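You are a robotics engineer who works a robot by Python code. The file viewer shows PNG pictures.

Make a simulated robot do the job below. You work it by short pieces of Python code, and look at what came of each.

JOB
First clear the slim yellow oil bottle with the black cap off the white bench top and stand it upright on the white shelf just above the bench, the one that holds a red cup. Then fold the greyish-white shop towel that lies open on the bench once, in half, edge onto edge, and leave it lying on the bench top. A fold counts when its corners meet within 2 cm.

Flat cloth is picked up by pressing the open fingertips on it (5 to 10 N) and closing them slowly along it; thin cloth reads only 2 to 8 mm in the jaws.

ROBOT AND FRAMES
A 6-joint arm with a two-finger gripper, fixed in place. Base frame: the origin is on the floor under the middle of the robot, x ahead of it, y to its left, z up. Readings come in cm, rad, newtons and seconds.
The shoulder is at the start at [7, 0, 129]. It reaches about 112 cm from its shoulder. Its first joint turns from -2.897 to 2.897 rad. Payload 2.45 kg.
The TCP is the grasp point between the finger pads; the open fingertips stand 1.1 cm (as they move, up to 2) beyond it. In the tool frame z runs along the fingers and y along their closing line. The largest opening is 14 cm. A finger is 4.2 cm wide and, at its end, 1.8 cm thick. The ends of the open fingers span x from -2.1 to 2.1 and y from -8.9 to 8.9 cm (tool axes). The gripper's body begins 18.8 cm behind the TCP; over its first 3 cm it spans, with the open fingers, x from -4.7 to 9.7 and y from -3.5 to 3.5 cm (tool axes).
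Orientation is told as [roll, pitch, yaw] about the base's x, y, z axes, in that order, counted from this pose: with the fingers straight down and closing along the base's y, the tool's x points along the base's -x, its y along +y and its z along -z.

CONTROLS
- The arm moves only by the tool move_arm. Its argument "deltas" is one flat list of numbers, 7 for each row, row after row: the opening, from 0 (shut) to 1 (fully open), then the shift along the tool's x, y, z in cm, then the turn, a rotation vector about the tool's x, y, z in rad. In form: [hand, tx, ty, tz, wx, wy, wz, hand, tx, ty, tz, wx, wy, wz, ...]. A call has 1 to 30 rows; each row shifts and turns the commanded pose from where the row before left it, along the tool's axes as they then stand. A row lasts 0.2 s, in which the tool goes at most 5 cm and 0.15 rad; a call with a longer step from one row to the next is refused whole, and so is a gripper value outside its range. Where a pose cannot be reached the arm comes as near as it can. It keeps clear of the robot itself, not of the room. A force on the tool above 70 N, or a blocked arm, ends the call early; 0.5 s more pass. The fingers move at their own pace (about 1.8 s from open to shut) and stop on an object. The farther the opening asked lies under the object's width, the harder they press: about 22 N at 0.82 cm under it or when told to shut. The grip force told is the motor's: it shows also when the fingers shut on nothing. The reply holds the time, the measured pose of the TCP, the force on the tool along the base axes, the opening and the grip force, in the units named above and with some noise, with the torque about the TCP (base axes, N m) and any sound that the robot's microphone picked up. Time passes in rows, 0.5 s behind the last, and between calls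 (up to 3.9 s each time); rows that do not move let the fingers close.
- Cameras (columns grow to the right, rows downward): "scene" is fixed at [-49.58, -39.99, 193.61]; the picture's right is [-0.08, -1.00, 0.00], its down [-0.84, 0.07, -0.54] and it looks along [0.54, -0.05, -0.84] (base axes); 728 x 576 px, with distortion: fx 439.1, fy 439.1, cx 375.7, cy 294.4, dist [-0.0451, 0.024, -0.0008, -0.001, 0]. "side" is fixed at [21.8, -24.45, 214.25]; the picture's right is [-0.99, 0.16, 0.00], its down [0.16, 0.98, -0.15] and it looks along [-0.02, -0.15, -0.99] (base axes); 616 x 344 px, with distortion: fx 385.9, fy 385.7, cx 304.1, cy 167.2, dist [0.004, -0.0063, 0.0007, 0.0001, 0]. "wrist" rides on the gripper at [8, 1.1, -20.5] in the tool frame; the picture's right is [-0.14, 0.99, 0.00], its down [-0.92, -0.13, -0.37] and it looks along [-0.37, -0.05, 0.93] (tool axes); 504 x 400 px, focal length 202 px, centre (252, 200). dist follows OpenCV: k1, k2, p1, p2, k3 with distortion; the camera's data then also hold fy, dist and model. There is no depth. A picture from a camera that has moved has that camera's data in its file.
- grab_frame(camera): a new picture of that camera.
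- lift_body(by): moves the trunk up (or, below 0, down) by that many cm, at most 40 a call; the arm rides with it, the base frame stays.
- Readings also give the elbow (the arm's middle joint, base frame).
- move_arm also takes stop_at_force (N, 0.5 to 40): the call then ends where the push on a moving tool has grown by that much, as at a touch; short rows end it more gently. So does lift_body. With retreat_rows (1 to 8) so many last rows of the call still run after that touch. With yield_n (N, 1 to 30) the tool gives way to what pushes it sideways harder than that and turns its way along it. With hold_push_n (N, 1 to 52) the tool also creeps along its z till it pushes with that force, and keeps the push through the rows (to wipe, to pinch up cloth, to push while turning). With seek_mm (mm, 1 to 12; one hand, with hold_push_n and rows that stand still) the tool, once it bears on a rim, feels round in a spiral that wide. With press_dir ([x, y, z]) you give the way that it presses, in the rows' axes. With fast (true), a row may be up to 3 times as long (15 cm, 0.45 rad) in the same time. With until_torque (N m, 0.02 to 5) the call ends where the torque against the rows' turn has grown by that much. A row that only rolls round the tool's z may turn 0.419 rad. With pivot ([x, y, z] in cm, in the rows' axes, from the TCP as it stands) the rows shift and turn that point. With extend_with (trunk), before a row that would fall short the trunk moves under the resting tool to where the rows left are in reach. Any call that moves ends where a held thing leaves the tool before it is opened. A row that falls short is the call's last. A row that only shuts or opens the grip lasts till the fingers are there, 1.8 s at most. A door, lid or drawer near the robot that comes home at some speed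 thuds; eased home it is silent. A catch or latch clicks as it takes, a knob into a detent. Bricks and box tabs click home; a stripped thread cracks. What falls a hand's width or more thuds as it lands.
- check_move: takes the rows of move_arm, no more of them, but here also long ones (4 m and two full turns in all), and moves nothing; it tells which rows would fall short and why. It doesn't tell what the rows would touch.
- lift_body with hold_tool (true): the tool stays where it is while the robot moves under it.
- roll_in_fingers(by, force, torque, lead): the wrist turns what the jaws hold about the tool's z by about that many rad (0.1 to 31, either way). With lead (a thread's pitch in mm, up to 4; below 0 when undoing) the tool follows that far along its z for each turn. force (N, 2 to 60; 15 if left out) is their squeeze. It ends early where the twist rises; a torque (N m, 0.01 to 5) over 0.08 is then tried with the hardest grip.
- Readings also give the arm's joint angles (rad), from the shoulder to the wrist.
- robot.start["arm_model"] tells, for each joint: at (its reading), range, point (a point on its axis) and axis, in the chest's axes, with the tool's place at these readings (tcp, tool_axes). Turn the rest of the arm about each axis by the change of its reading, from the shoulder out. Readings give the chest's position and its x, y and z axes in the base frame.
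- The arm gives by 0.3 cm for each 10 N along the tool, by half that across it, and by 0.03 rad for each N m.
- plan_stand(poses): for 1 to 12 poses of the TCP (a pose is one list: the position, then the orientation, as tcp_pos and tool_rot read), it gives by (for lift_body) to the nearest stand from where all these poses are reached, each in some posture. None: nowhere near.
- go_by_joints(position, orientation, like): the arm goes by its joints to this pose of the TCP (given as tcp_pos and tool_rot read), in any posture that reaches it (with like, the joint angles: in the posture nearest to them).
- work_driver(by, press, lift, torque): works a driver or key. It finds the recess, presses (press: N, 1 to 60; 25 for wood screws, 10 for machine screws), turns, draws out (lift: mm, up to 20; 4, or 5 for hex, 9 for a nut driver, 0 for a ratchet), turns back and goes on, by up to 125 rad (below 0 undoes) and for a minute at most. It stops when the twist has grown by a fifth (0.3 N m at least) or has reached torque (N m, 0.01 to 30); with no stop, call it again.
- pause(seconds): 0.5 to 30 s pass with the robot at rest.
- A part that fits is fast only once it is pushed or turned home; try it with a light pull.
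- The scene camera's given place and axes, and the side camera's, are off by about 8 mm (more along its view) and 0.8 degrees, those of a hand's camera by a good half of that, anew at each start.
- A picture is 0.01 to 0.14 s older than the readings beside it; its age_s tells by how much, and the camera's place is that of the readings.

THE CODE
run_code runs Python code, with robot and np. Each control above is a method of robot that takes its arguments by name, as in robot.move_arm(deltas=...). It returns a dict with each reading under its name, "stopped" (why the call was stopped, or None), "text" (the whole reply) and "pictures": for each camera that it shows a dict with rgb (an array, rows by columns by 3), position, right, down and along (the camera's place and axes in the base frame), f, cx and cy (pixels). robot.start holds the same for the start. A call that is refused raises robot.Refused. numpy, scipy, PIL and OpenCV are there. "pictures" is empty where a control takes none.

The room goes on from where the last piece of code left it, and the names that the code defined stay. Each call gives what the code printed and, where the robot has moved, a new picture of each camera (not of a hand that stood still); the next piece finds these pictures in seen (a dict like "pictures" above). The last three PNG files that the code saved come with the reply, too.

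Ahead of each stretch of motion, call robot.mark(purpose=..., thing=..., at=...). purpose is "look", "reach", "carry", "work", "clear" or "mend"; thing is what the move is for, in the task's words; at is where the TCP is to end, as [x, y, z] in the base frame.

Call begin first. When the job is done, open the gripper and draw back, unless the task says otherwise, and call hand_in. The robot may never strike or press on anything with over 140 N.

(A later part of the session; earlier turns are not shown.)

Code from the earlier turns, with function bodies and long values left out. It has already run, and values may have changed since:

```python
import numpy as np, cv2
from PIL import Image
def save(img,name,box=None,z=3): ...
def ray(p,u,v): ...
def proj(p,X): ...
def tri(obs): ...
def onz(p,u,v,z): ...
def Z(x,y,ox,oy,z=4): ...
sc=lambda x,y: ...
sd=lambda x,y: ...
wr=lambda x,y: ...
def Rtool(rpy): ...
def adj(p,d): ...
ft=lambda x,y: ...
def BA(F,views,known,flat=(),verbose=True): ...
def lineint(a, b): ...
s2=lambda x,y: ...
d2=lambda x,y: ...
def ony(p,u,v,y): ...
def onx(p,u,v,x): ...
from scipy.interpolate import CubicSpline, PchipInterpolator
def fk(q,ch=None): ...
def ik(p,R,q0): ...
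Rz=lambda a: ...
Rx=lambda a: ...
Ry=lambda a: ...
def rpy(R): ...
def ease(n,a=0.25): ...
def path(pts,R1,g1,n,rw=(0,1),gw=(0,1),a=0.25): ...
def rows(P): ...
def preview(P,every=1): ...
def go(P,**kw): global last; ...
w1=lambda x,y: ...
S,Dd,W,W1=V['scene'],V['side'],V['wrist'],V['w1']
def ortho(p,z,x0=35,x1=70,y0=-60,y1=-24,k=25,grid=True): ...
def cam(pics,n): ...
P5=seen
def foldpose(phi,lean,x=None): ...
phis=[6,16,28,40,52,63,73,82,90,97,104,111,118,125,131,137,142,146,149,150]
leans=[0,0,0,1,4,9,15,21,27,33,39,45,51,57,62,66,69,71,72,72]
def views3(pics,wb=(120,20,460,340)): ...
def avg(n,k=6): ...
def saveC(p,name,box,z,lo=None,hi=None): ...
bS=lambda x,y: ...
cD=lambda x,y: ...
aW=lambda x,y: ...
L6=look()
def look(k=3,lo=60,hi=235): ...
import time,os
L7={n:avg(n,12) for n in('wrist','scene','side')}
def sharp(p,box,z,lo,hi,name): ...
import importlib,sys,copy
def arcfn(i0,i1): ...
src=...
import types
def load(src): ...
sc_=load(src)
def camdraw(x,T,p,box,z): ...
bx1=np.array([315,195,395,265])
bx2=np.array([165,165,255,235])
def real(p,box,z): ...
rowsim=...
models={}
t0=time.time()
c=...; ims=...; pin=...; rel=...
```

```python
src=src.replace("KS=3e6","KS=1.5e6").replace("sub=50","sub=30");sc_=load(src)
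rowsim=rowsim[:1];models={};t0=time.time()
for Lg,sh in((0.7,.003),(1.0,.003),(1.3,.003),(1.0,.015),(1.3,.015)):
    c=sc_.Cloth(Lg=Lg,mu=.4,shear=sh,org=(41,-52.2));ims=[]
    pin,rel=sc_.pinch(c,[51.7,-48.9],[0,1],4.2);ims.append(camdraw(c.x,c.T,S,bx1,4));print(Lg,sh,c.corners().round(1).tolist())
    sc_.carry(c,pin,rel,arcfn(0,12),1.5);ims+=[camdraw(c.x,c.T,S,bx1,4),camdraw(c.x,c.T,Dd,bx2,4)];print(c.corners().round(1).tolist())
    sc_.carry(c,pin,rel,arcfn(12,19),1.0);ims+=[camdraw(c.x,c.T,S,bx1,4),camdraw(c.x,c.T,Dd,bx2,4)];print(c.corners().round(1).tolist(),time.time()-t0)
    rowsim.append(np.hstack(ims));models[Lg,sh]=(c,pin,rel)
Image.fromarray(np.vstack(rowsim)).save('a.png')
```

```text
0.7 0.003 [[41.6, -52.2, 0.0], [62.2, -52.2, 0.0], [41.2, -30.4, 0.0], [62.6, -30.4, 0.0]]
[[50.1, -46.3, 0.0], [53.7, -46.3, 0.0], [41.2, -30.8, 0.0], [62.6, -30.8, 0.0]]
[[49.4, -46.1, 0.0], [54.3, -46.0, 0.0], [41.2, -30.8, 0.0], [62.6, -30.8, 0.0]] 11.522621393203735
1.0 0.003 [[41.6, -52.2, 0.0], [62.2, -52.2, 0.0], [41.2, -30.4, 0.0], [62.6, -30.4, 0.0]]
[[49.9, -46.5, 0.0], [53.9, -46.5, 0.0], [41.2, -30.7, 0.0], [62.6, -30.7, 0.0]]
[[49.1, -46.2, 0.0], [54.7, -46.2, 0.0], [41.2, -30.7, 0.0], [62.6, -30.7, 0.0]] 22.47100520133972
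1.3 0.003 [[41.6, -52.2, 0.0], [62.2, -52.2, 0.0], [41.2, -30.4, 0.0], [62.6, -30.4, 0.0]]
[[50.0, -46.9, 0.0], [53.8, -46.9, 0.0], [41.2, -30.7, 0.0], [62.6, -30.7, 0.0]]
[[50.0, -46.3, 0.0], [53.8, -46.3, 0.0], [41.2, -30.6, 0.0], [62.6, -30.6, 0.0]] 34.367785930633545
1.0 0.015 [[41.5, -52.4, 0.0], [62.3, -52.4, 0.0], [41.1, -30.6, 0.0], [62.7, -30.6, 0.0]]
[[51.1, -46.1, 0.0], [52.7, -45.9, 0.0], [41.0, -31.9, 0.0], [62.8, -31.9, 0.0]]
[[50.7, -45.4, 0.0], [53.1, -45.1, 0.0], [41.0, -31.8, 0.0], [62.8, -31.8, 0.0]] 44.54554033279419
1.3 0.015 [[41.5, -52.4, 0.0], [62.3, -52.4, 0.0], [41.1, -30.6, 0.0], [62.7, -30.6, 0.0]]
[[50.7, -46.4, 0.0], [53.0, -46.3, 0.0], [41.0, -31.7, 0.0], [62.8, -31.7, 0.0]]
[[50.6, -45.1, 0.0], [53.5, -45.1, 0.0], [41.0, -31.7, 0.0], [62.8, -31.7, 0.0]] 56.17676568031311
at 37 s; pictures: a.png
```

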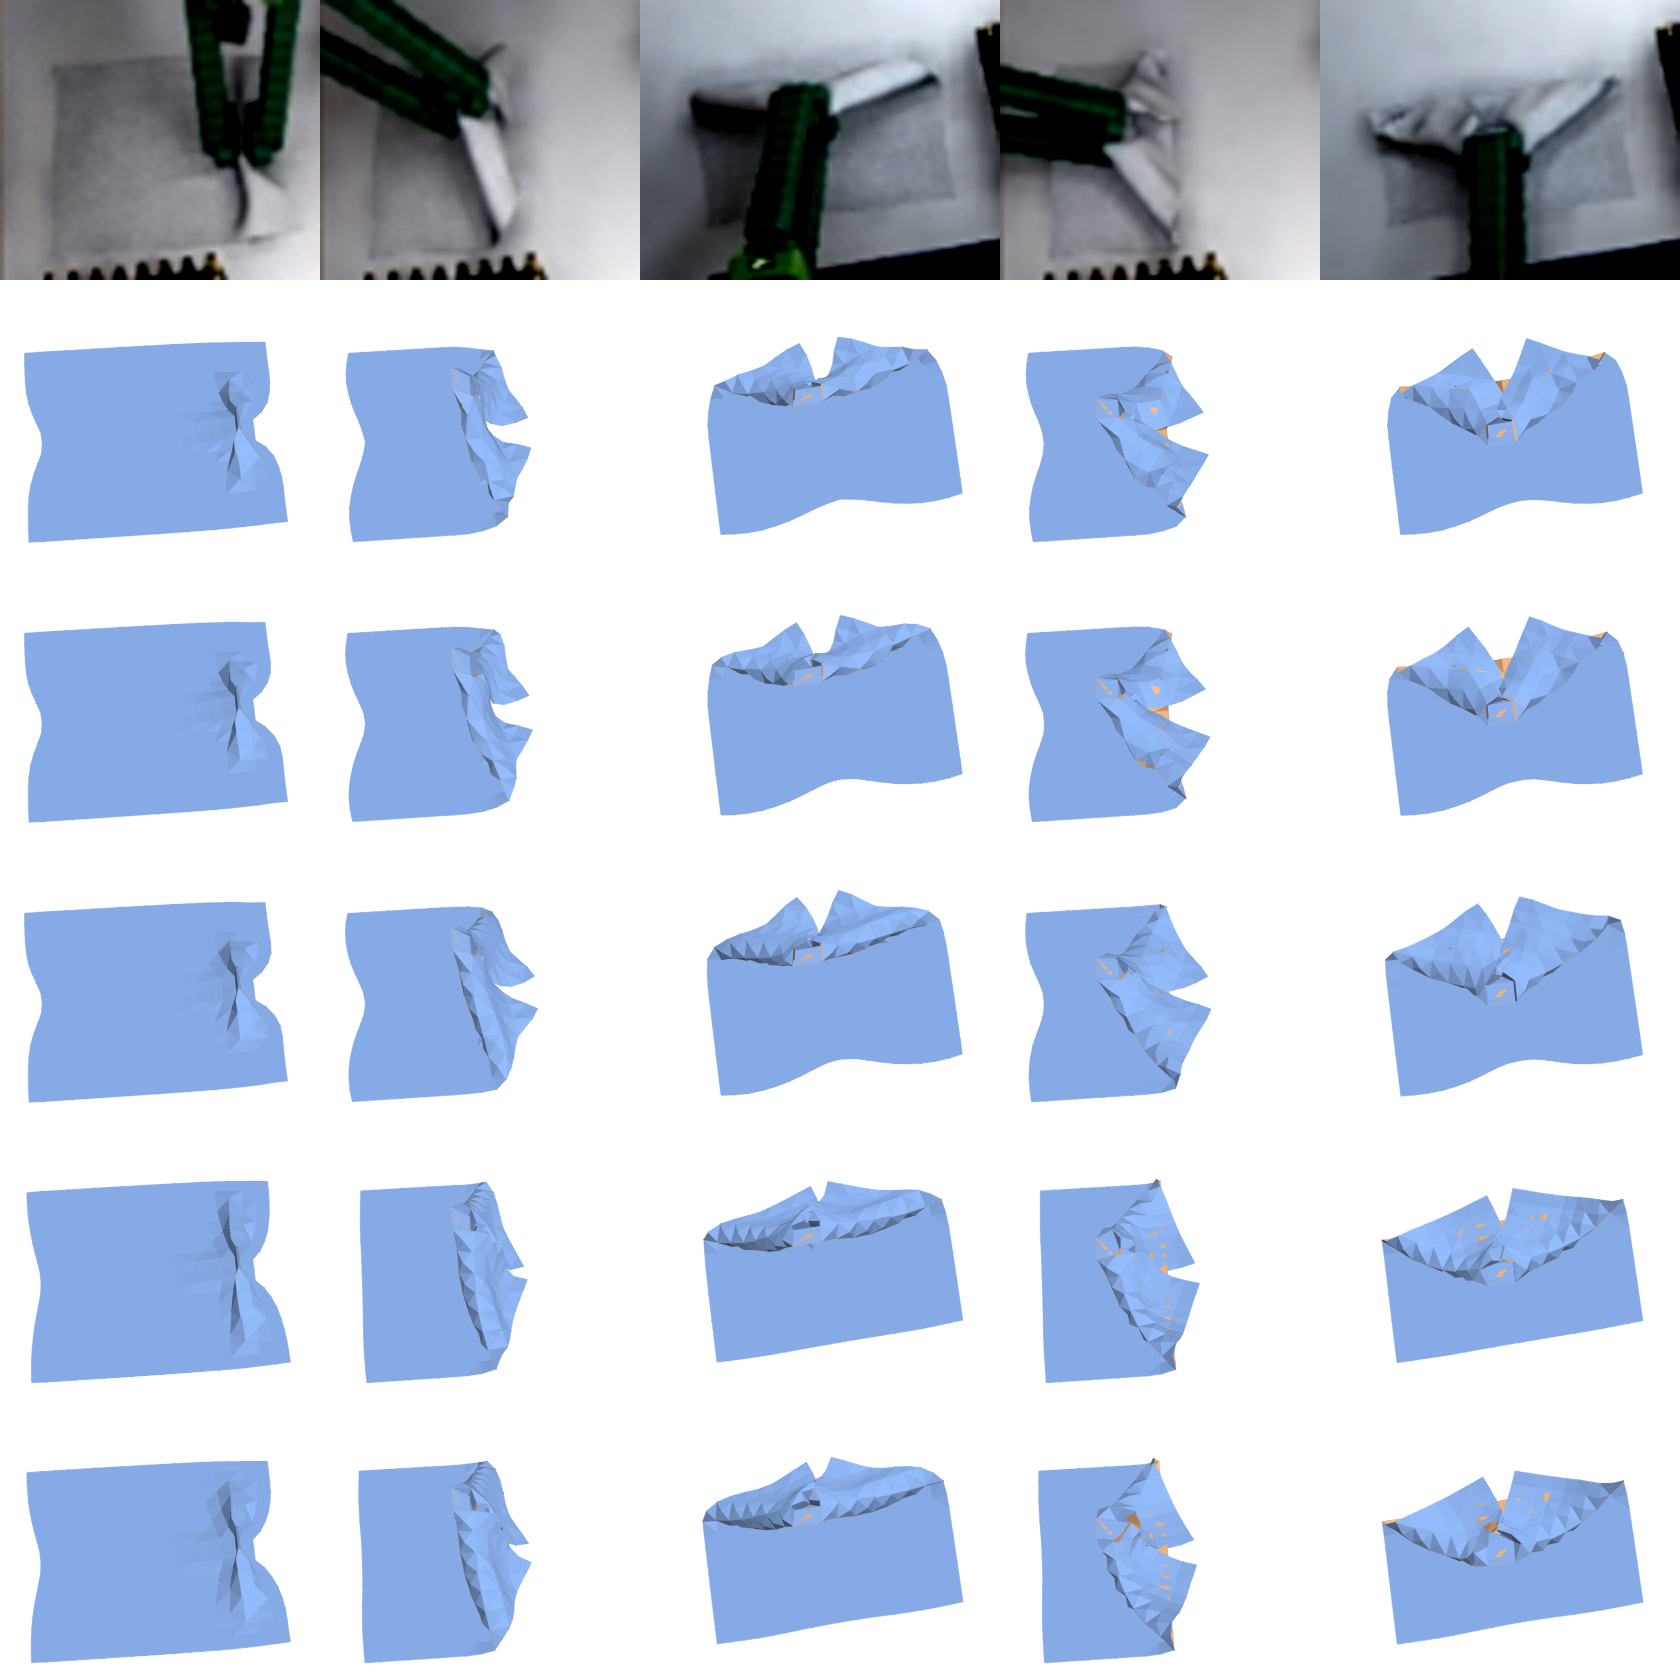

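```python
src2=src.replace("E+=[(a,c),(b,d)];K+=[ks*shear]*2","E+=[(b,d)];K+=[ks*shear]").replace("T+=[(a,b,c),(a,c,d)] if (i+j)%2 else [(a,b,d),(b,c,d)]","T+=[(a,b,d),(b,c,d)]").replace("KS=1.5e6","KS=4e6").replace("sub=30","sub=36").replace("np.abs(a)<op/2+.6","np.abs(a)<op/2+.9").replace(">1.55*s.h",">1.25*s.h")
sc_=load(src2)
rowsim=rowsim[:1];models={};t0=time.time()
for N,Lg in((12,.7),(12,1.2),(15,.7),(15,1.2),(18,.9)):
    c=sc_.Cloth(N=N,Lg=Lg,mu=.4,shear=.7,org=(41,-52.2));ims=[];sub=40 if N>15 else 33
    pin,rel=sc_.pinch(c,[51.7,-48.9],[0,1],4.2);ims.append(camdraw(c.x,c.T,S,bx1,4));print(N,Lg,c.corners().round(1).tolist())
    sc_.carry(c,pin,rel,arcfn(0,12),1.5);ims+=[camdraw(c.x,c.T,S,bx1,4),camdraw(c.x,c.T,Dd,bx2,4)];print(c.corners().round(1).tolist())
    sc_.carry(c,pin,rel,arcfn(12,19),1.0);ims+=[camdraw(c.x,c.T,S,bx1,4),camdraw(c.x,c.T,Dd,bx2,4)];print(c.corners().round(1).tolist(),time.time()-t0)
    rowsim.append(np.hstack(ims));models[N,Lg]=(c,pin,rel)
Image.fromarray(np.vstack(rowsim)).save('a.png')
```

```text
12 0.7 [[41.3, -49.4, 0.0], [61.4, -54.5, 0.3], [41.9, -31.9, 0.0], [63.6, -33.1, 0.0]]
[[47.5, -42.7, 0.2], [56.8, -46.2, 4.3], [42.9, -30.5, 0.0], [64.0, -35.8, 0.0]]
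[[47.5, -43.0, 0.0], [60.5, -36.4, 0.8], [43.1, -30.1, 0.0], [63.9, -36.8, 0.0]] 9.512280464172363
12 1.2 [[41.7, -51.1, 0.0], [61.4, -54.6, 0.3], [41.9, -31.9, 0.0], [63.7, -33.1, 0.0]]
[[44.1, -42.2, 0.5], [59.9, -48.0, 7.4], [42.3, -31.9, 0.0], [63.9, -34.8, 0.0]]
[[43.0, -40.9, 0.5], [62.1, -41.8, 4.2], [42.2, -31.8, 0.0], [63.8, -34.9, 0.0]] 17.996002197265625
15 0.7 [[42.8, -53.2, 0.0], [61.6, -53.5, 0.0], [41.5, -32.3, 0.0], [63.3, -33.1, 0.0]]
[[44.1, -40.6, 1.5], [61.9, -42.5, 4.7], [41.8, -32.2, 0.0], [63.5, -34.6, 0.0]]
[[44.1, -36.6, 0.3], [59.6, -36.7, 0.1], [41.7, -32.3, 0.0], [63.3, -35.0, 0.0]] 29.78813886642456
15 1.2 [[42.8, -53.1, 0.0], [61.2, -54.3, 0.0], [41.8, -32.0, 0.0], [63.6, -33.2, 0.0]]
[[43.5, -40.9, 0.7], [61.3, -41.3, 3.2], [42.1, -32.0, 0.0], [63.7, -34.9, 0.0]]
[[42.7, -40.8, 0.7], [59.0, -38.4, 0.3], [42.1, -32.0, 0.0], [63.8, -34.9, 0.0]] 41.49939322471619
18 0.9 [[42.9, -52.6, 0.0], [61.1, -54.2, -0.0], [41.4, -31.8, 0.0], [63.2, -32.6, 0.0]]
[[43.1, -41.0, 1.5], [55.7, -45.2, 0.0], [41.4, -30.8, 0.0], [63.1, -32.9, 0.0]]
[[43.5, -41.4, 0.9], [56.2, -44.7, 0.7], [41.4, -30.6, 0.0], [63.2, -32.7, 0.0]] 52.522318840026855
at 37 s; pictures: a.png
```

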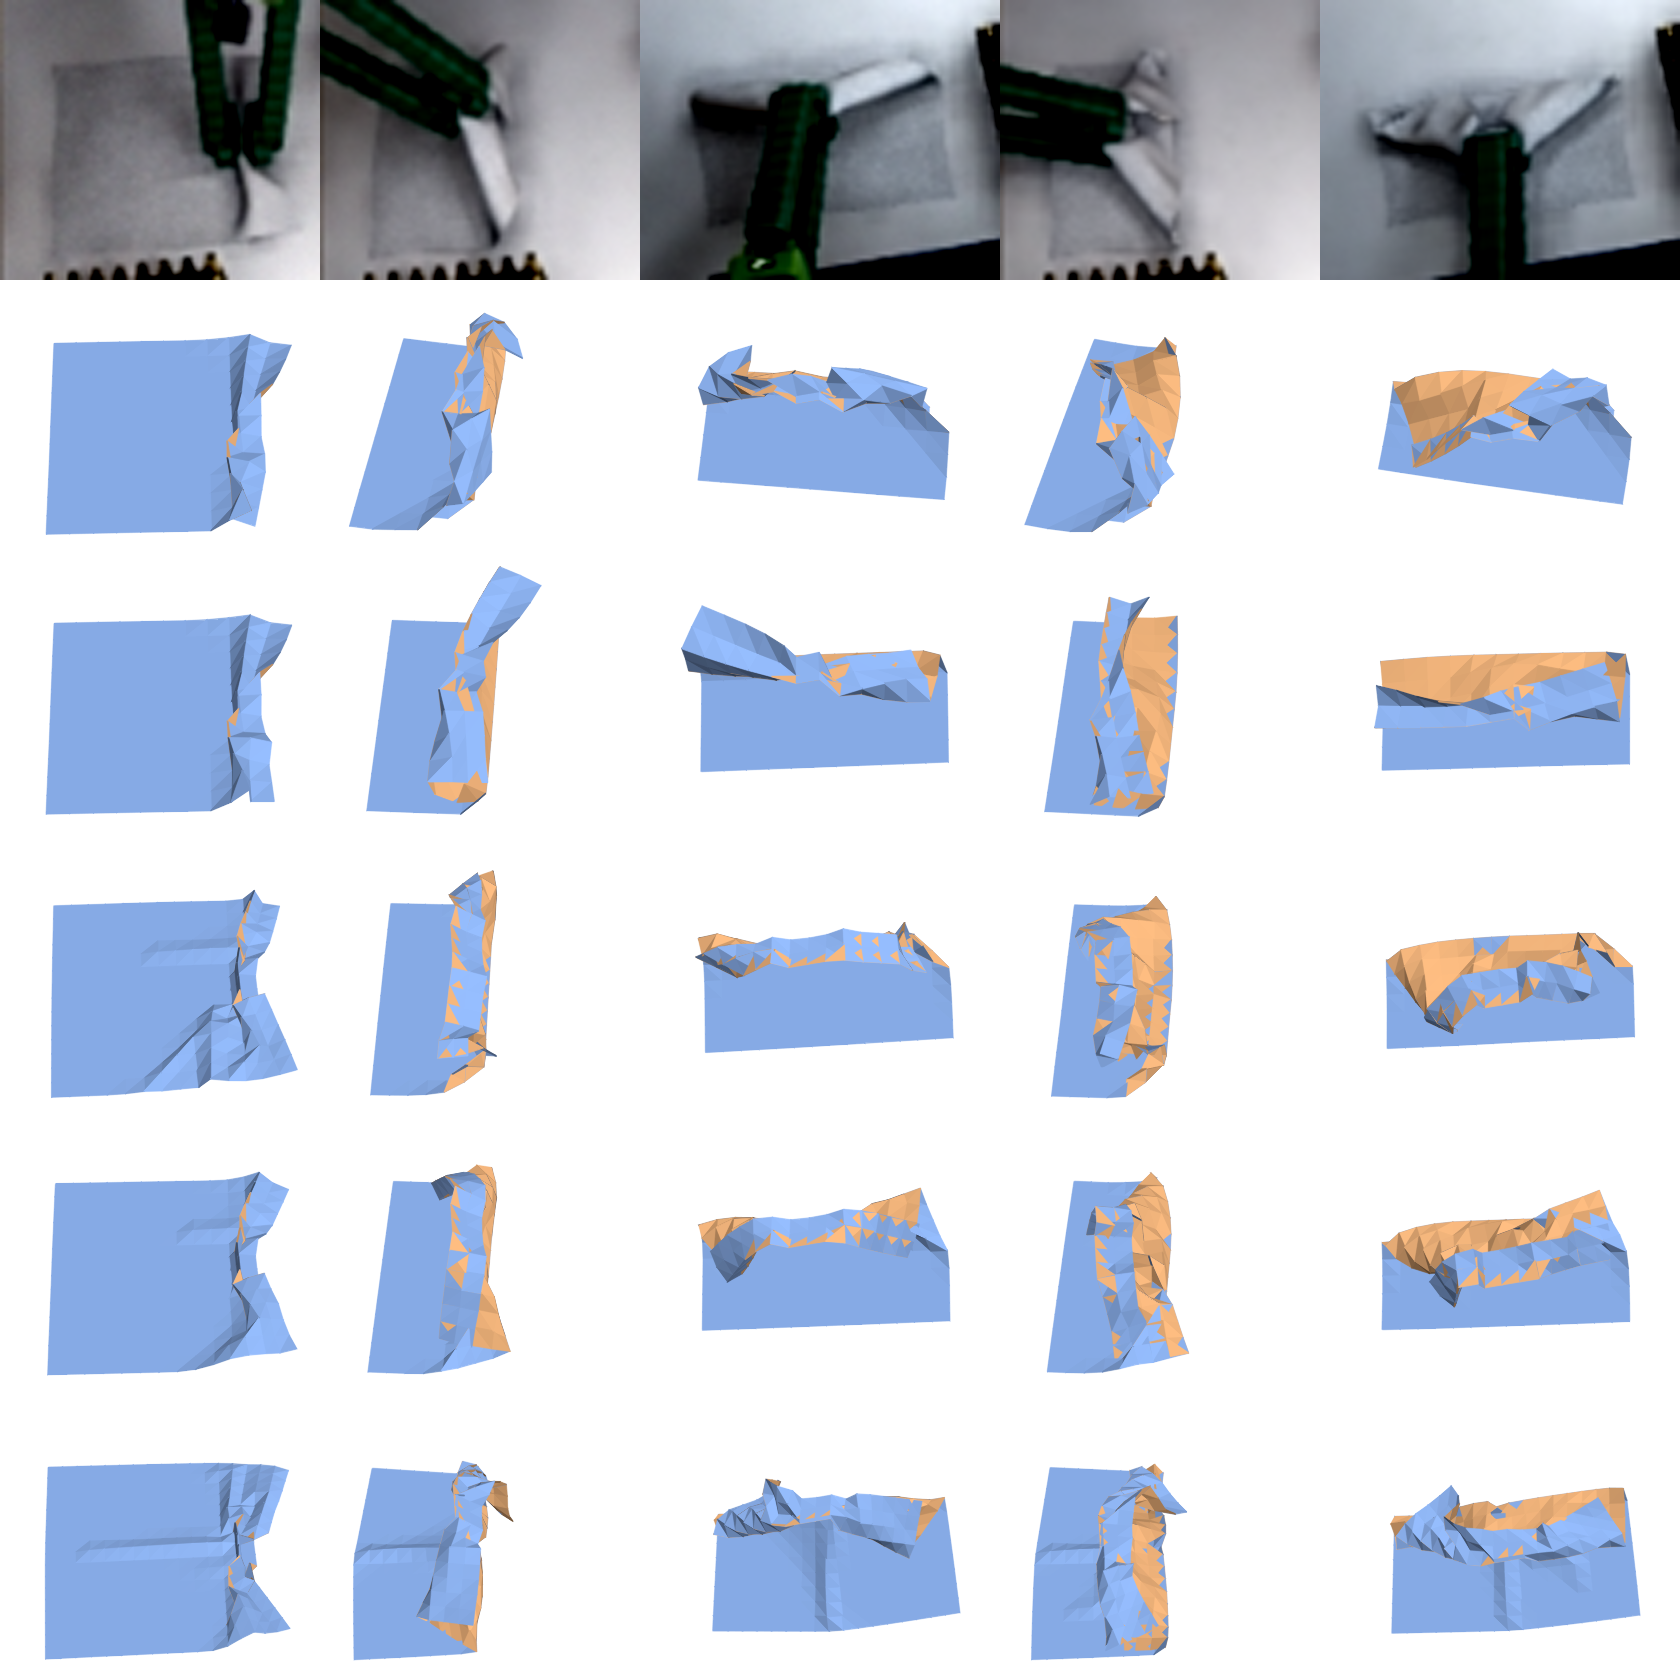

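```python
srcA=src.replace("KS=1.5e6","KS=1e6").replace("sub=30","sub=24")
srcB=src2.replace("KS=4e6","KS=6e5").replace("sub=36","sub=18").replace("op/2+.9","op/2+.6")
MA,MB=load(srcA),load(srcB)
ens=[(MA,dict(N=17,Lg=.8,shear=.04,mu=.3)),(MA,dict(N=17,Lg=1.3,shear=.03,mu=.3)),(MB,dict(N=16,Lg=.8,shear=.3,mu=.3)),(MB,dict(N=16,Lg=1.2,shear=.15,mu=.3))]
rowsim=rowsim[:1];st=[];t0=time.time()
for M,kw in ens:
    c=M.Cloth(org=(41,-52.2),**kw);ims=[]
    pin,rel=M.pinch(c,[51.7,-48.9],[0,1],4.2);ims.append(camdraw(c.x,c.T,S,bx1,4));print(kw,c.corners().round(1).tolist())
    M.carry(c,pin,rel,arcfn(0,12),1.5);ims+=[camdraw(c.x,c.T,S,bx1,4),camdraw(c.x,c.T,Dd,bx2,4)];print(c.corners().round(1).tolist())
    M.carry(c,pin,rel,arcfn(12,19),1.0);ims+=[camdraw(c.x,c.T,S,bx1,4),camdraw(c.x,c.T,Dd,bx2,4)];print(c.corners().round(1).tolist(),time.time()-t0)
    rowsim.append(np.hstack(ims));st.append((M,c,pin,rel))
Image.fromarray(np.vstack(rowsim)).save('a.png')
def wp(pts):
    pts=np.array(pts,float);u=np.linspace(0,1,len(pts));f=PchipInterpolator(u,pts)
    def g(t):
        v=f(t);return v[:3],MA.RR(v[3],v[4] if len(v)>4 else 0)
    return g
out=[]
for M,c0_,pin,rel in st:
    row=[]
    c=copy.deepcopy(c0_);c.run(.8);row.append(M.draw(c.x,c.T,k=8))
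    c=copy.deepcopy(c0_);M.carry(c,pin,rel,arcfn(19,0),2);row.append(M.draw(c.x,c.T,k=8));c.run(.8);row.append(M.draw(c.x,c.T,k=8))
    out.append(np.hstack(row))
Image.fromarray(np.vstack([np.hstack(out[:2]),np.hstack(out[2:])])).save('b.png');print(time.time()-t0)
```

```text
{'N': 17, 'Lg': 0.8, 'shear': 0.04, 'mu': 0.3} [[41.6, -53.0, 0.0], [62.2, -53.0, 0.0], [41.0, -31.7, 0.0], [62.8, -31.7, 0.0]]
[[51.1, -45.6, 0.0], [52.6, -45.5, 0.0], [41.0, -32.7, 0.0], [62.8, -32.7, 0.0]]
[[44.2, -42.5, 0.9], [59.5, -42.7, 0.7], [41.0, -32.3, 0.0], [62.8, -32.3, 0.0]] 7.493327379226685
{'N': 17, 'Lg': 1.3, 'shear': 0.03, 'mu': 0.3} [[41.7, -53.2, 0.0], [62.1, -53.2, 0.0], [41.1, -31.4, 0.0], [62.7, -31.4, 0.0]]
[[50.7, -46.2, 0.0], [53.1, -46.2, 0.0], [41.0, -32.4, 0.0], [62.8, -32.4, 0.0]]
[[42.7, -41.0, 0.5], [61.0, -41.1, 0.5], [41.0, -32.2, 0.0], [62.8, -32.2, 0.0]] 14.193477392196655
{'N': 16, 'Lg': 0.8, 'shear': 0.3, 'mu': 0.3} [[41.1, -51.2, 0.0], [62.2, -53.1, 0.0], [41.0, -32.0, 0.0], [62.7, -31.9, 0.0]]
[[49.6, -43.4, 1.5], [52.5, -45.6, 0.0], [40.9, -32.8, 0.0], [62.8, -33.0, 0.0]]
[[44.5, -42.8, 0.9], [58.9, -42.6, 1.2], [41.0, -32.4, 0.0], [62.7, -32.7, 0.0]] 20.356792211532593
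{'N': 16, 'Lg': 1.2, 'shear': 0.15, 'mu': 0.3} [[41.8, -53.3, 0.0], [62.1, -53.4, 0.0], [41.0, -31.8, 0.0], [62.6, -31.5, 0.0]]
[[51.2, -42.8, 0.6], [52.2, -46.8, 0.0], [40.8, -32.7, 0.0], [62.7, -32.7, 0.0]]
[[49.6, -43.1, 0.1], [55.5, -44.6, 0.0], [40.9, -32.5, 0.0], [62.7, -32.6, 0.0]] 24.62262988090515
58.31490898132324
at 37 s; pictures: a.png, b.png
```

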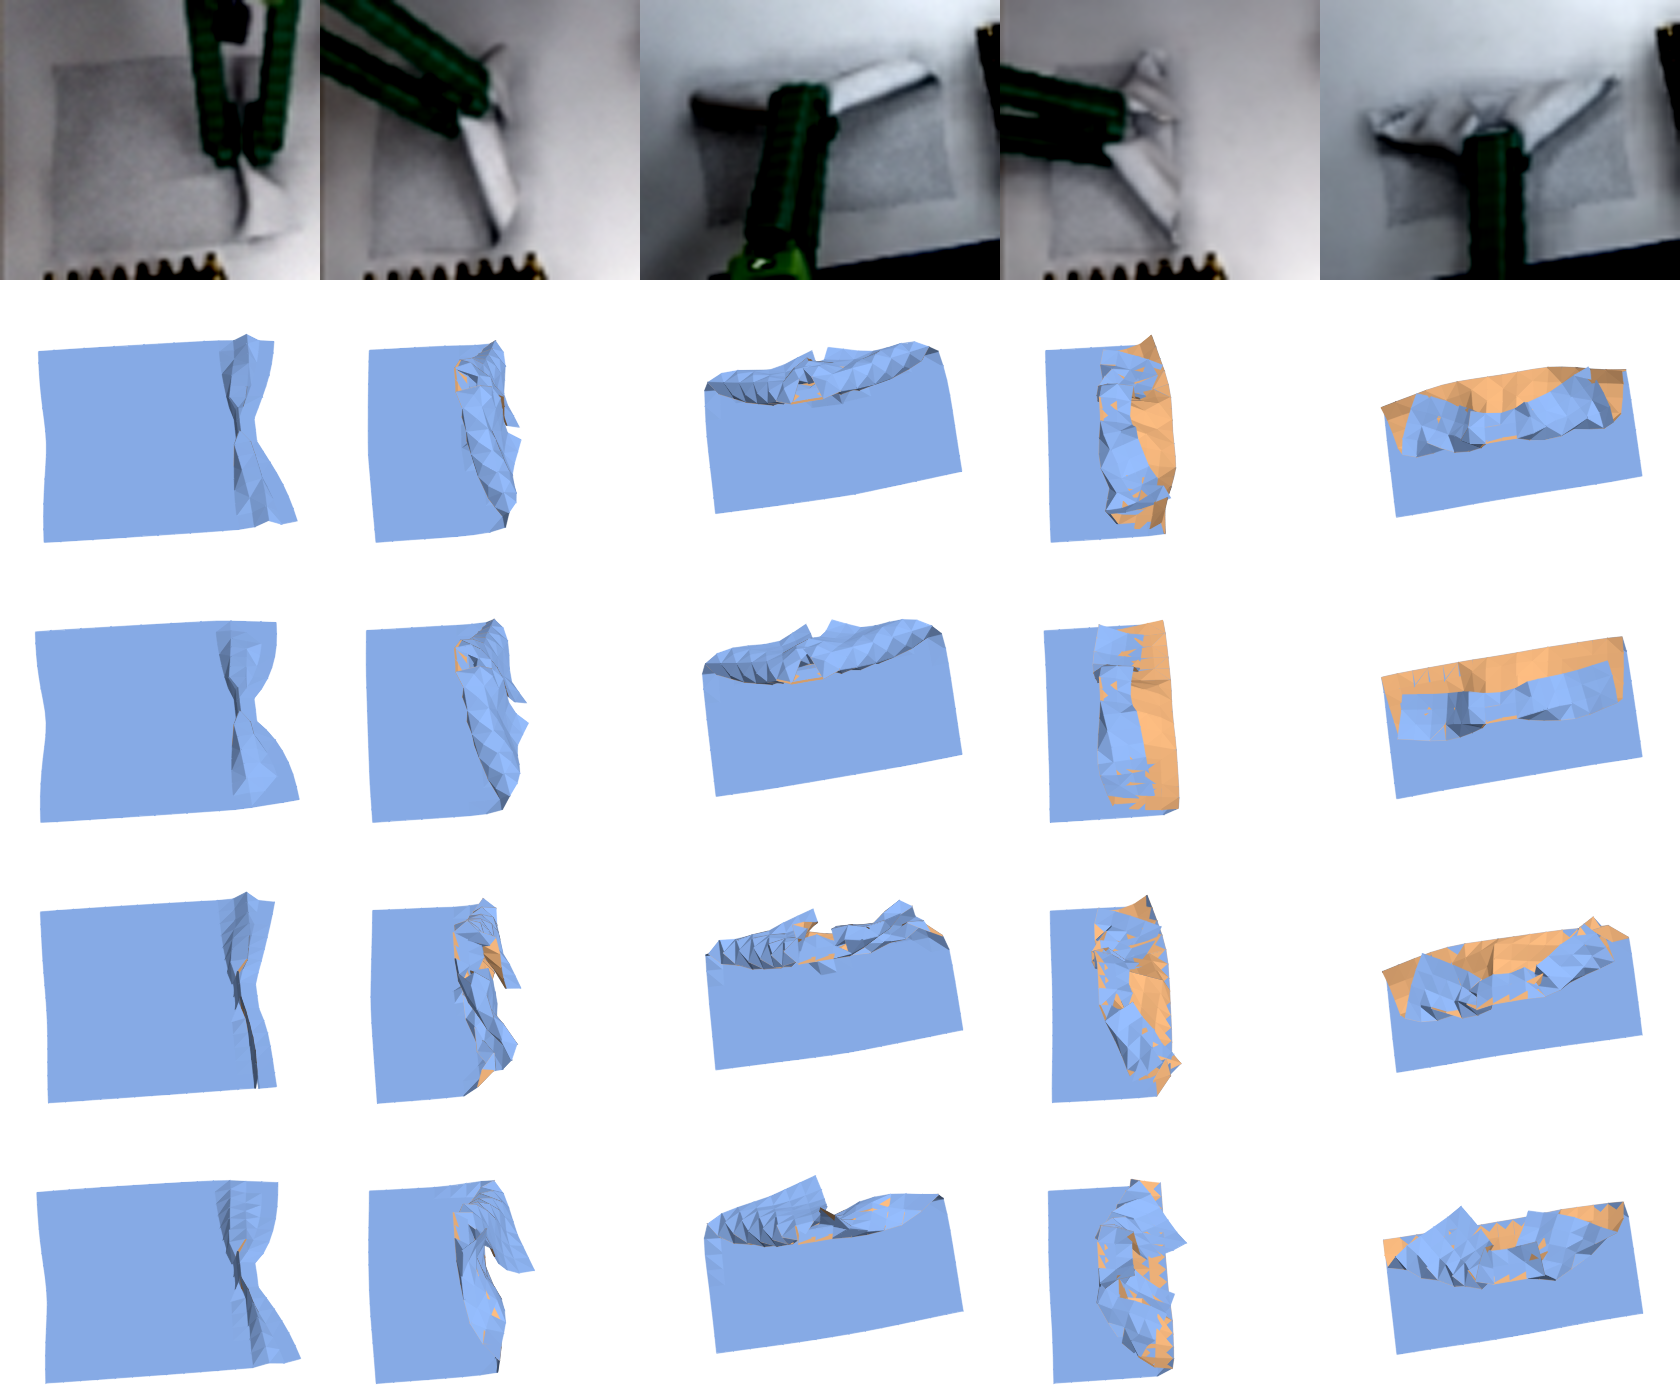

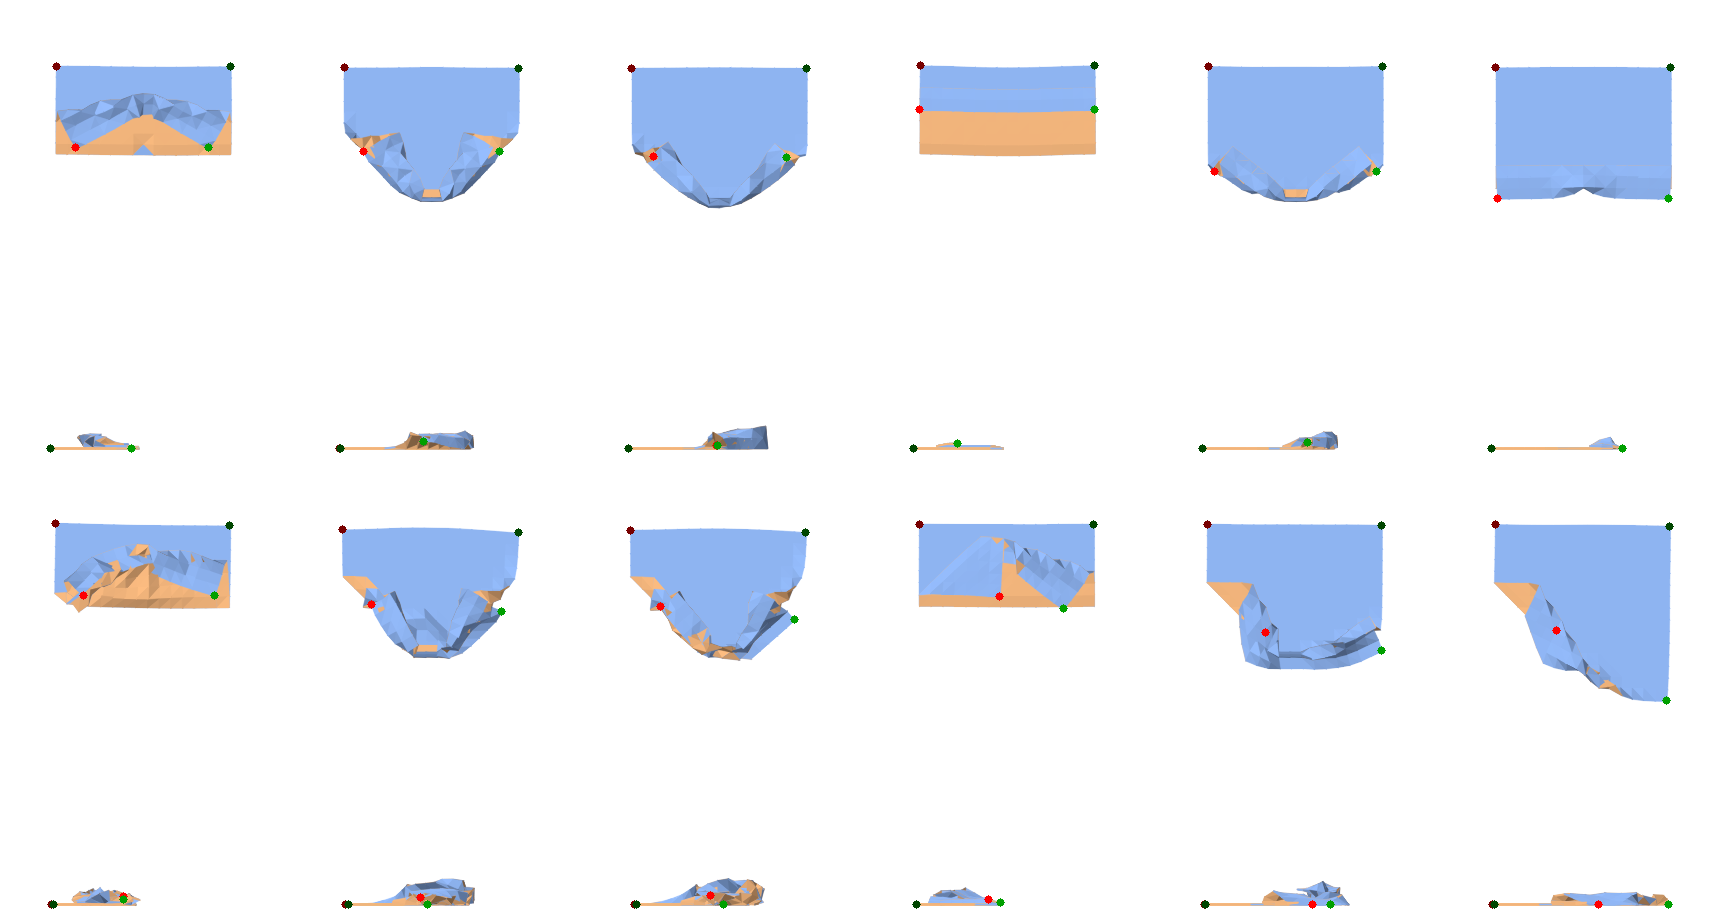

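```python
srcM=r'''
import numpy as np, mujoco
from scipy.spatial.transform import Rotation as Rot
# own scratch model: square cloth on a plane, two box fingertips on a mocap hand (metres inside, cm outside)
def RR(lean,yaw=0):return Rot.from_euler('xz',[-lean,yaw],degrees=True).as_matrix()
class Sim:
    def __init__(s,N=13,Lg=1.0,mu=.4,muc=.5,rad=.001,org=(41,-52.2),L=21.8,mass=.01,dt=.002,solref="0.004 1",flip=False):
        s.N=N;h=L/100/(N-1);sig=mass/(L/100)**2;B=sig*9.81*(Lg/100)**3;th=.001;E=B*12/th**3
        fing=''.join(f"""<body name="f{i}" gravcomp="1"><joint name="j{i}" type="slide" axis="0 {sg} 0" armature="2" damping="100"/>
        <geom type="box" size=".021 .009 .015" pos="0 {sg*.009} .015" mass=".1" friction="1.2" priority="2" contype="2" conaffinity="1" solref="0.004 1"/></body>""" for i,sg in enumerate((1,-1)))
        xml=f"""<mujoco><option timestep="{dt}" solver="CG" iterations="60" tolerance="1e-8" integrator="Euler" cone="elliptic" impratio="3"/><size memory="200M"/>
        <worldbody><geom type="plane" size="2 2 .1" friction="{mu}" priority="1" contype="4" conaffinity="1" solref="0.004 1"/>
        <body name="m" mocap="true" pos="0 0 .2"/><body name="hand" pos="0 0 .2" gravcomp="1"><freejoint/><inertial pos="0 0 0" mass="1" diaginertia=".01 .01 .01"/>{fing}</body>
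        <flexcomp name="c" type="grid" count="{N} {N} 1" spacing="{h} {h} {h}" pos="{(org[0]+L/2)/100} {(org[1]+L/2)/100} {rad}" euler="0 0 {90 if flip else 0}" radius="{rad}" mass="{mass}" dim="2">
        <edge equality="true" solref="{solref}"/><contact selfcollide="auto" internal="false" friction="{muc}" solref="0.004 1" contype="1" conaffinity="1"/>
        <elasticity young="{E}" poisson="0" thickness="{th}" elastic2d="bend" damping="0"/></flexcomp></worldbody>
        <equality><weld body1="hand" body2="m" solref="0.006 1"/></equality>
        <actuator><position joint="j0" kp="5000"/><position joint="j1" kp="5000"/></actuator></mujoco>"""
        s.m=mujoco.MjModel.from_xml_string(xml);s.m.dof_damping[8:]=mass/N/N*4;s.d=mujoco.MjData(s.m);mujoco.mj_forward(s.m,s.d)
        s.T=s.m.flex_elem.reshape(-1,3).copy();x=s.x
        if np.cross(x[s.T[0,1]]-x[s.T[0,0]],x[s.T[0,2]]-x[s.T[0,0]])[2]<0:s.T=s.T[:,::-1]
        s.ci=[int(np.argmin(np.linalg.norm(x[:,:2]-np.add(org,o),axis=1))) for o in((0,0),(L,0),(0,L),(L,L))]
        s.state=np.array([0,0,20,0,0,4.])
    @property
    def x(s):return s.d.flexvert_xpos*100
    def corners(s):return s.x[s.ci]
    def put(s,v):
        v=np.array(v,float);q=Rot.from_matrix(RR(v[3],v[4])).as_quat()[[3,0,1,2]]
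        s.d.qpos[:3]=v[:3]/100;s.d.qpos[3:7]=q;s.d.qpos[7:9]=v[5]/200;s.d.qvel[:8]=0;s.aim(v)
    def aim(s,v):
        s.d.mocap_pos[0]=v[:3]/100;s.d.mocap_quat[0]=Rot.from_matrix(RR(v[3],v[4])).as_quat()[[3,0,1,2]];s.d.ctrl[:]=v[5]/200;s.state=v
    def go(s,pts,T):
        from scipy.interpolate import PchipInterpolator
        pts=np.array([s.state]+list(pts),float);f=PchipInterpolator(np.linspace(0,1,len(pts)),pts);k=int(T/s.m.opt.timestep)
        for v in f((np.arange(k)+1)/k):s.aim(v);mujoco.mj_step(s.m,s.d)
    def save(s):return (s.d.qpos.copy(),s.d.qvel.copy(),s.state.copy())
    def load(s,z):s.d.qpos[:]=z[0];s.d.qvel[:]=z[1];s.aim(z[2].copy());mujoco.mj_forward(s.m,s.d)
'''
import mujoco;print(mujoco.__version__)
MM=load(srcM)
def arcpts(i0,i1):
    return [[51.7,-43.3-5.6*np.cos(np.radians(phis[i])),6.6*np.sin(np.radians(phis[i])),leans[i],0,0.15] for i in range(i0,i1,1 if i1>i0 else -1)]
t0=time.time()
m=MM.Sim(N=13,Lg=1.0);m.put([51.7,-48.9,.6,0,0,4.2]);m.go([[51.7,-48.9,.13,0,0,4.2]],.2);m.go([[51.7,-48.9,.13,0,0,.15]],.8)
print(m.corners().round(1).tolist(),time.time()-t0,m.d.ncon);ims=[camdraw(m.x,m.T,S,bx1,4)]
m.go(arcpts(0,12),1.2);ims+=[camdraw(m.x,m.T,S,bx1,4),camdraw(m.x,m.T,Dd,bx2,4)]
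m.go(arcpts(12,19),.8);ims+=[camdraw(m.x,m.T,S,bx1,4),camdraw(m.x,m.T,Dd,bx2,4)]
print(m.corners().round(1).tolist(),time.time()-t0)
Image.fromarray(np.vstack([rowsim[0],np.hstack(ims)])).save('a.png')
```

```text
3.10.0
[[41.0, -52.3, 0.0], [62.8, -52.3, 0.1], [41.0, -30.5, 0.1], [62.8, -30.6, 0.1]] 1.7899165153503418 72
[[43.9, -52.1, 0.1], [59.8, -52.2, 0.1], [41.0, -30.9, 0.1], [62.8, -30.7, 0.1]] 5.406118154525757
at 37 s; pictures: a.png
```

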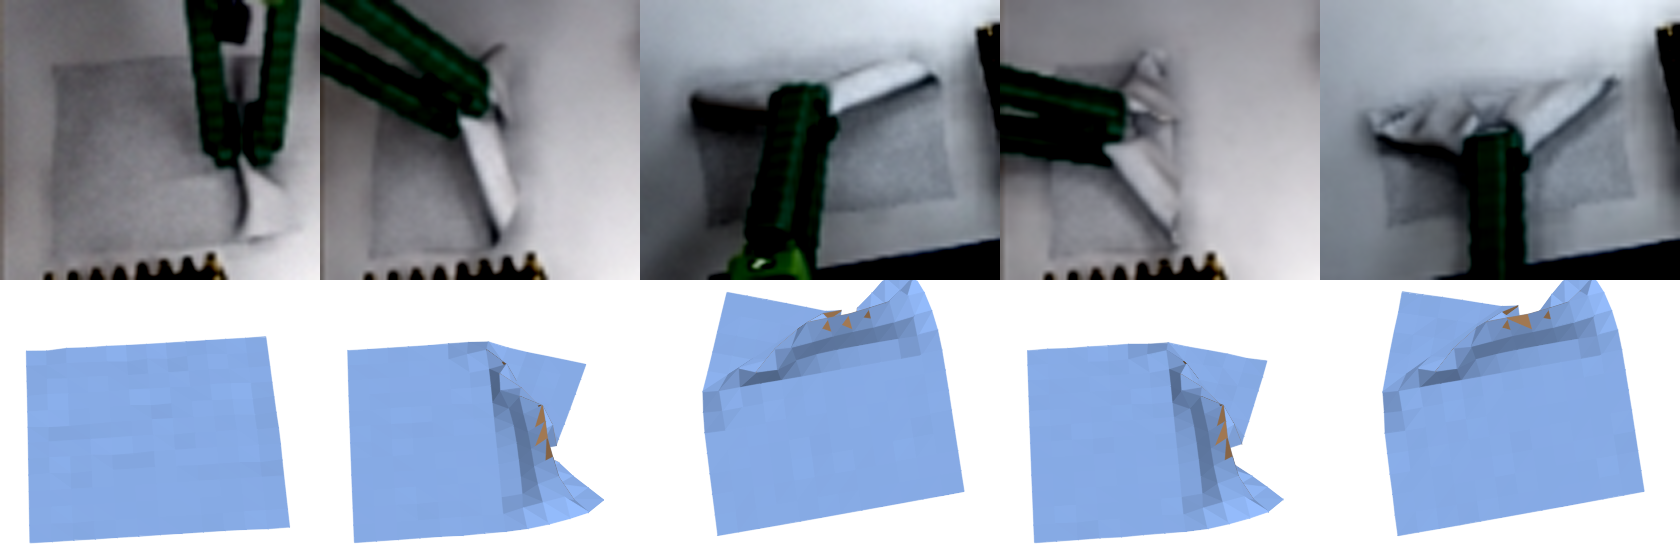

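```python
srcM2=srcM.replace('''s.m=mujoco.MjModel.from_xml_string(xml);''','''sp=mujoco.MjSpec.from_string(xml)
        for b in sp.bodies:
            if b.name.startswith('c_'):b.add_geom(type=mujoco.mjtGeom.mjGEOM_SPHERE,size=[rad,0,0],contype=0,conaffinity=4,mass=0,friction=[mu,0,0])
        s.m=sp.compile();''').replace('contype="4" conaffinity="1"','contype="4" conaffinity="0"').replace('friction="1.2"','friction="1.5"')
MM=load(srcM2)
def first(N,Lg,**kw):
    m=MM.Sim(N=N,Lg=Lg,**kw);m.d.qpos[9+2::3]+=0;m.put([51.7,-48.9,.5,0,0,4.2]);m.go([[51.7,-48.9,.12,0,0,4.2]],.15)
    x=m.x;k=np.where((abs(x[:,1]+48.9)<1.5))[0]
    for i in k:m.d.xfrc_applied[m.m.flex_vertbodyid[i],2]=.01/N/N*9.81*3
    m.go([[51.7,-48.9,.12,0,0,3.2]],.25);m.d.xfrc_applied[:]=0
    m.go([[51.7,-48.9,.12,0,0,.15]],.6)
    print(N,Lg,kw,m.corners().round(1).tolist(),m.d.ncon);ims=[camdraw(m.x,m.T,S,bx1,4)]
    m.go(arcpts(0,12),1.2);ims+=[camdraw(m.x,m.T,S,bx1,4),camdraw(m.x,m.T,Dd,bx2,4)]
    m.go(arcpts(12,19),.8);ims+=[camdraw(m.x,m.T,S,bx1,4),camdraw(m.x,m.T,Dd,bx2,4)]
    print(m.corners().round(1).tolist(),round(time.time()-t0))
    return m,np.hstack(ims)
t0=time.time();res_={}
for N,Lg in((11,1.0),(13,1.0),(15,1.0)):res_[N,Lg]=first(N,Lg,flip=True)
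Image.fromarray(np.vstack([rowsim[0]]+[v[1] for v in res_.values()])).save('a.png')
```

```text
11 1.0 {'flip': True} [[41.0, -52.7, 0.1], [62.7, -52.8, 0.1], [41.2, -31.0, 0.1], [62.7, -31.0, 0.1]] 86
[[50.8, -46.2, 1.2], [57.4, -47.0, 0.1], [39.6, -30.0, 0.1], [59.5, -28.8, 0.1]] 5
13 1.0 {'flip': True} [[43.2, -50.6, 0.1], [62.8, -50.8, 0.1], [41.2, -31.6, 0.1], [63.0, -31.9, 0.1]] 157
[[44.2, -36.7, 1.2], [61.9, -41.1, 0.8], [41.1, -32.2, 0.1], [63.0, -32.6, 0.1]] 10
15 1.0 {'flip': True} [[44.6, -47.6, 0.1], [62.7, -51.0, 0.1], [41.3, -31.5, 0.1], [63.0, -31.8, 0.1]] 309
[[43.8, -38.3, 0.5], [57.5, -44.3, 0.1], [41.3, -31.5, 0.1], [63.1, -32.3, 0.1]] 16
at 37 s; pictures: a.png
```

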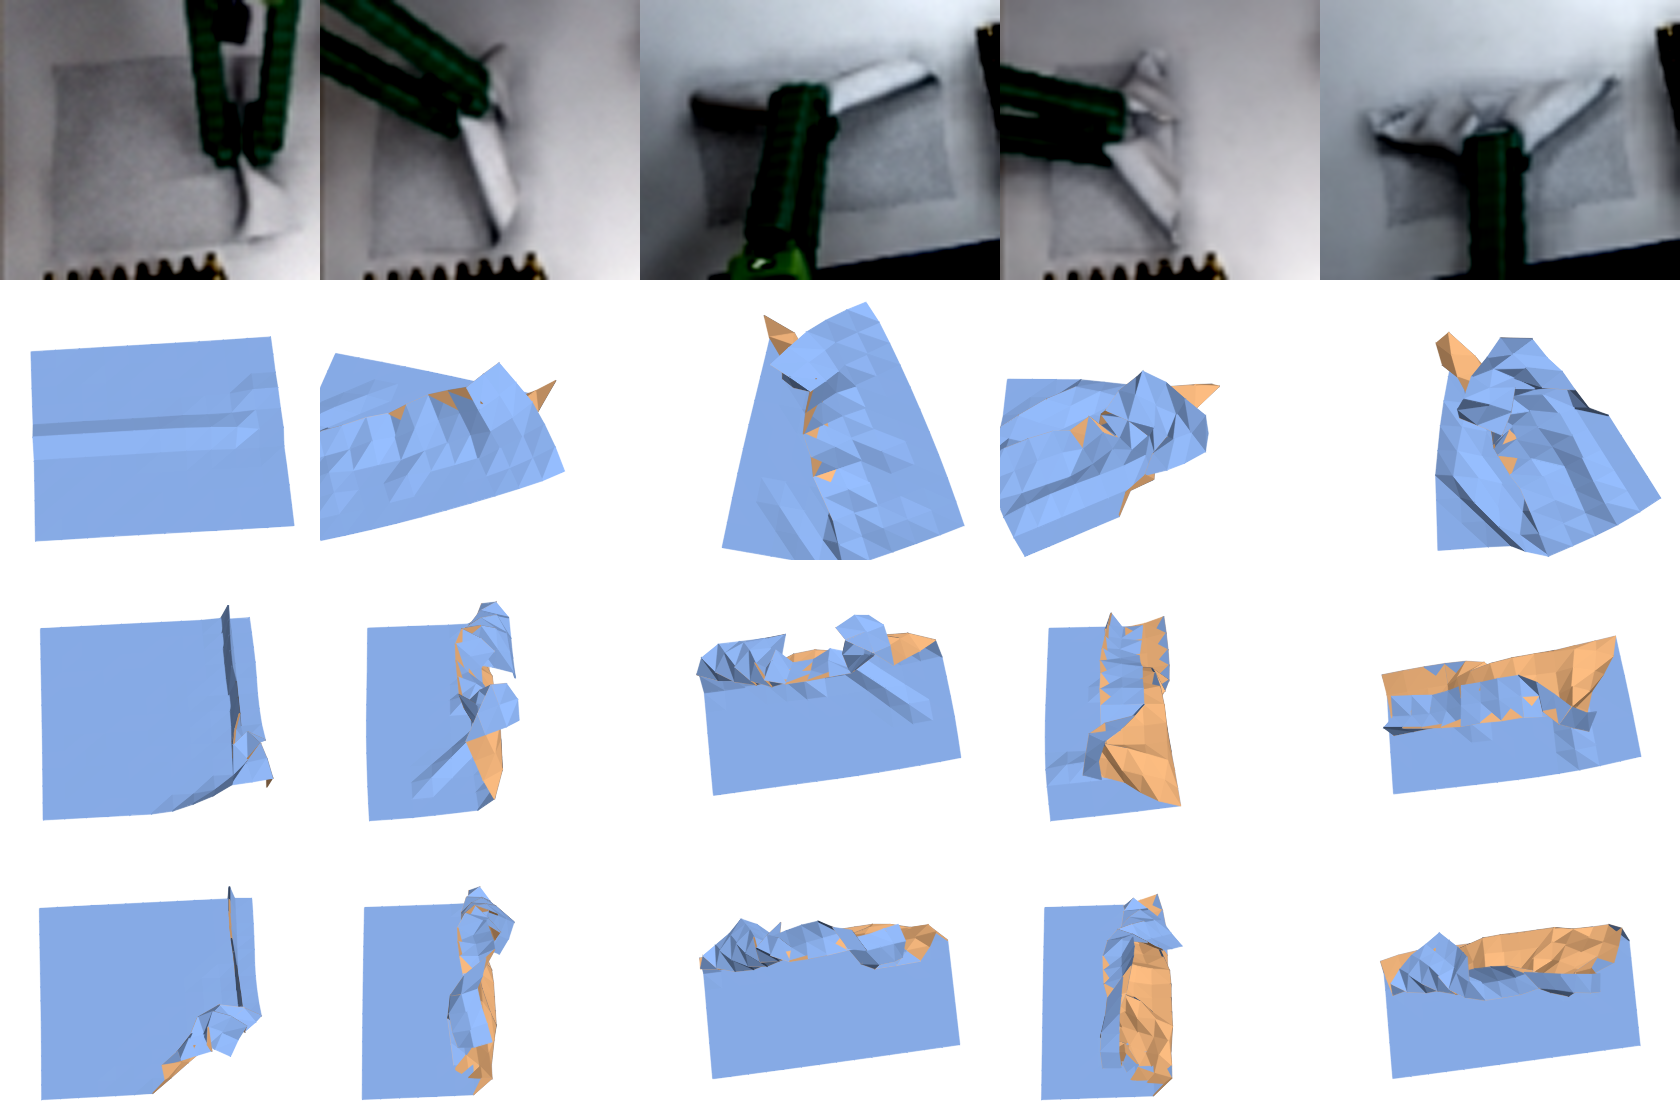

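```python
t0=time.time();res_={}
for N,Lg,fl,sr in((13,1.6,True,"0.004 1"),(13,2.2,True,"0.004 1"),(15,1.5,False,"0.004 1"),(15,2.0,False,"0.008 1"),(17,1.5,True,"0.008 1")):
    res_[N,Lg]=first(N,Lg,flip=fl,solref=sr,mu=.3,dt=.001)
Image.fromarray(np.vstack([rowsim[0]]+[v[1] for v in res_.values()])).save('a.png')
```

```text
13 1.6 {'flip': True, 'solref': '0.004 1', 'mu': 0.3, 'dt': 0.001} [[41.1, -51.4, 0.1], [62.7, -51.3, 0.1], [41.0, -31.9, 0.1], [62.8, -31.9, 0.1]] 175
[[46.2, -43.9, 0.1], [62.4, -39.3, 0.5], [41.1, -32.1, 0.1], [62.9, -32.6, 0.1]] 14
13 2.2 {'flip': True, 'solref': '0.004 1', 'mu': 0.3, 'dt': 0.001} [[41.2, -51.7, 0.1], [62.5, -52.0, 0.1], [41.1, -31.9, 0.1], [62.9, -31.9, 0.1]] 175
[[41.4, -39.9, 0.5], [62.5, -39.6, 0.5], [41.1, -32.1, 0.1], [62.9, -32.5, 0.1]] 25
15 1.5 {'flip': False, 'solref': '0.004 1', 'mu': 0.3, 'dt': 0.001} [[41.2, -51.5, 0.1], [62.6, -51.7, 0.1], [41.0, -31.7, 0.1], [62.8, -31.8, 0.1]] 333
[[42.0, -41.3, 0.8], [57.1, -44.2, 0.1], [41.0, -32.2, 0.1], [62.8, -32.0, 0.1]] 37
15 2.0 {'flip': False, 'solref': '0.008 1', 'mu': 0.3, 'dt': 0.001} [[41.6, -53.1, 0.1], [62.3, -53.0, 0.1], [41.0, -31.4, 0.1], [62.7, -31.5, 0.1]] 322
[[41.6, -40.1, 0.6], [62.0, -38.4, 0.5], [40.9, -31.8, 0.1], [62.7, -31.6, 0.1]] 51
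17 1.5 {'flip': True, 'solref': '0.008 1', 'mu': 0.3, 'dt': 0.001} [[41.6, -53.0, 0.1], [62.3, -53.1, 0.1], [41.1, -31.4, 0.1], [62.8, -31.2, 0.1]] 389
[[49.7, -45.7, 0.1], [59.9, -44.4, 0.1], [41.0, -31.3, 0.1], [62.8, -31.4, 0.1]] 71
at 37 s; pictures: a.png
```

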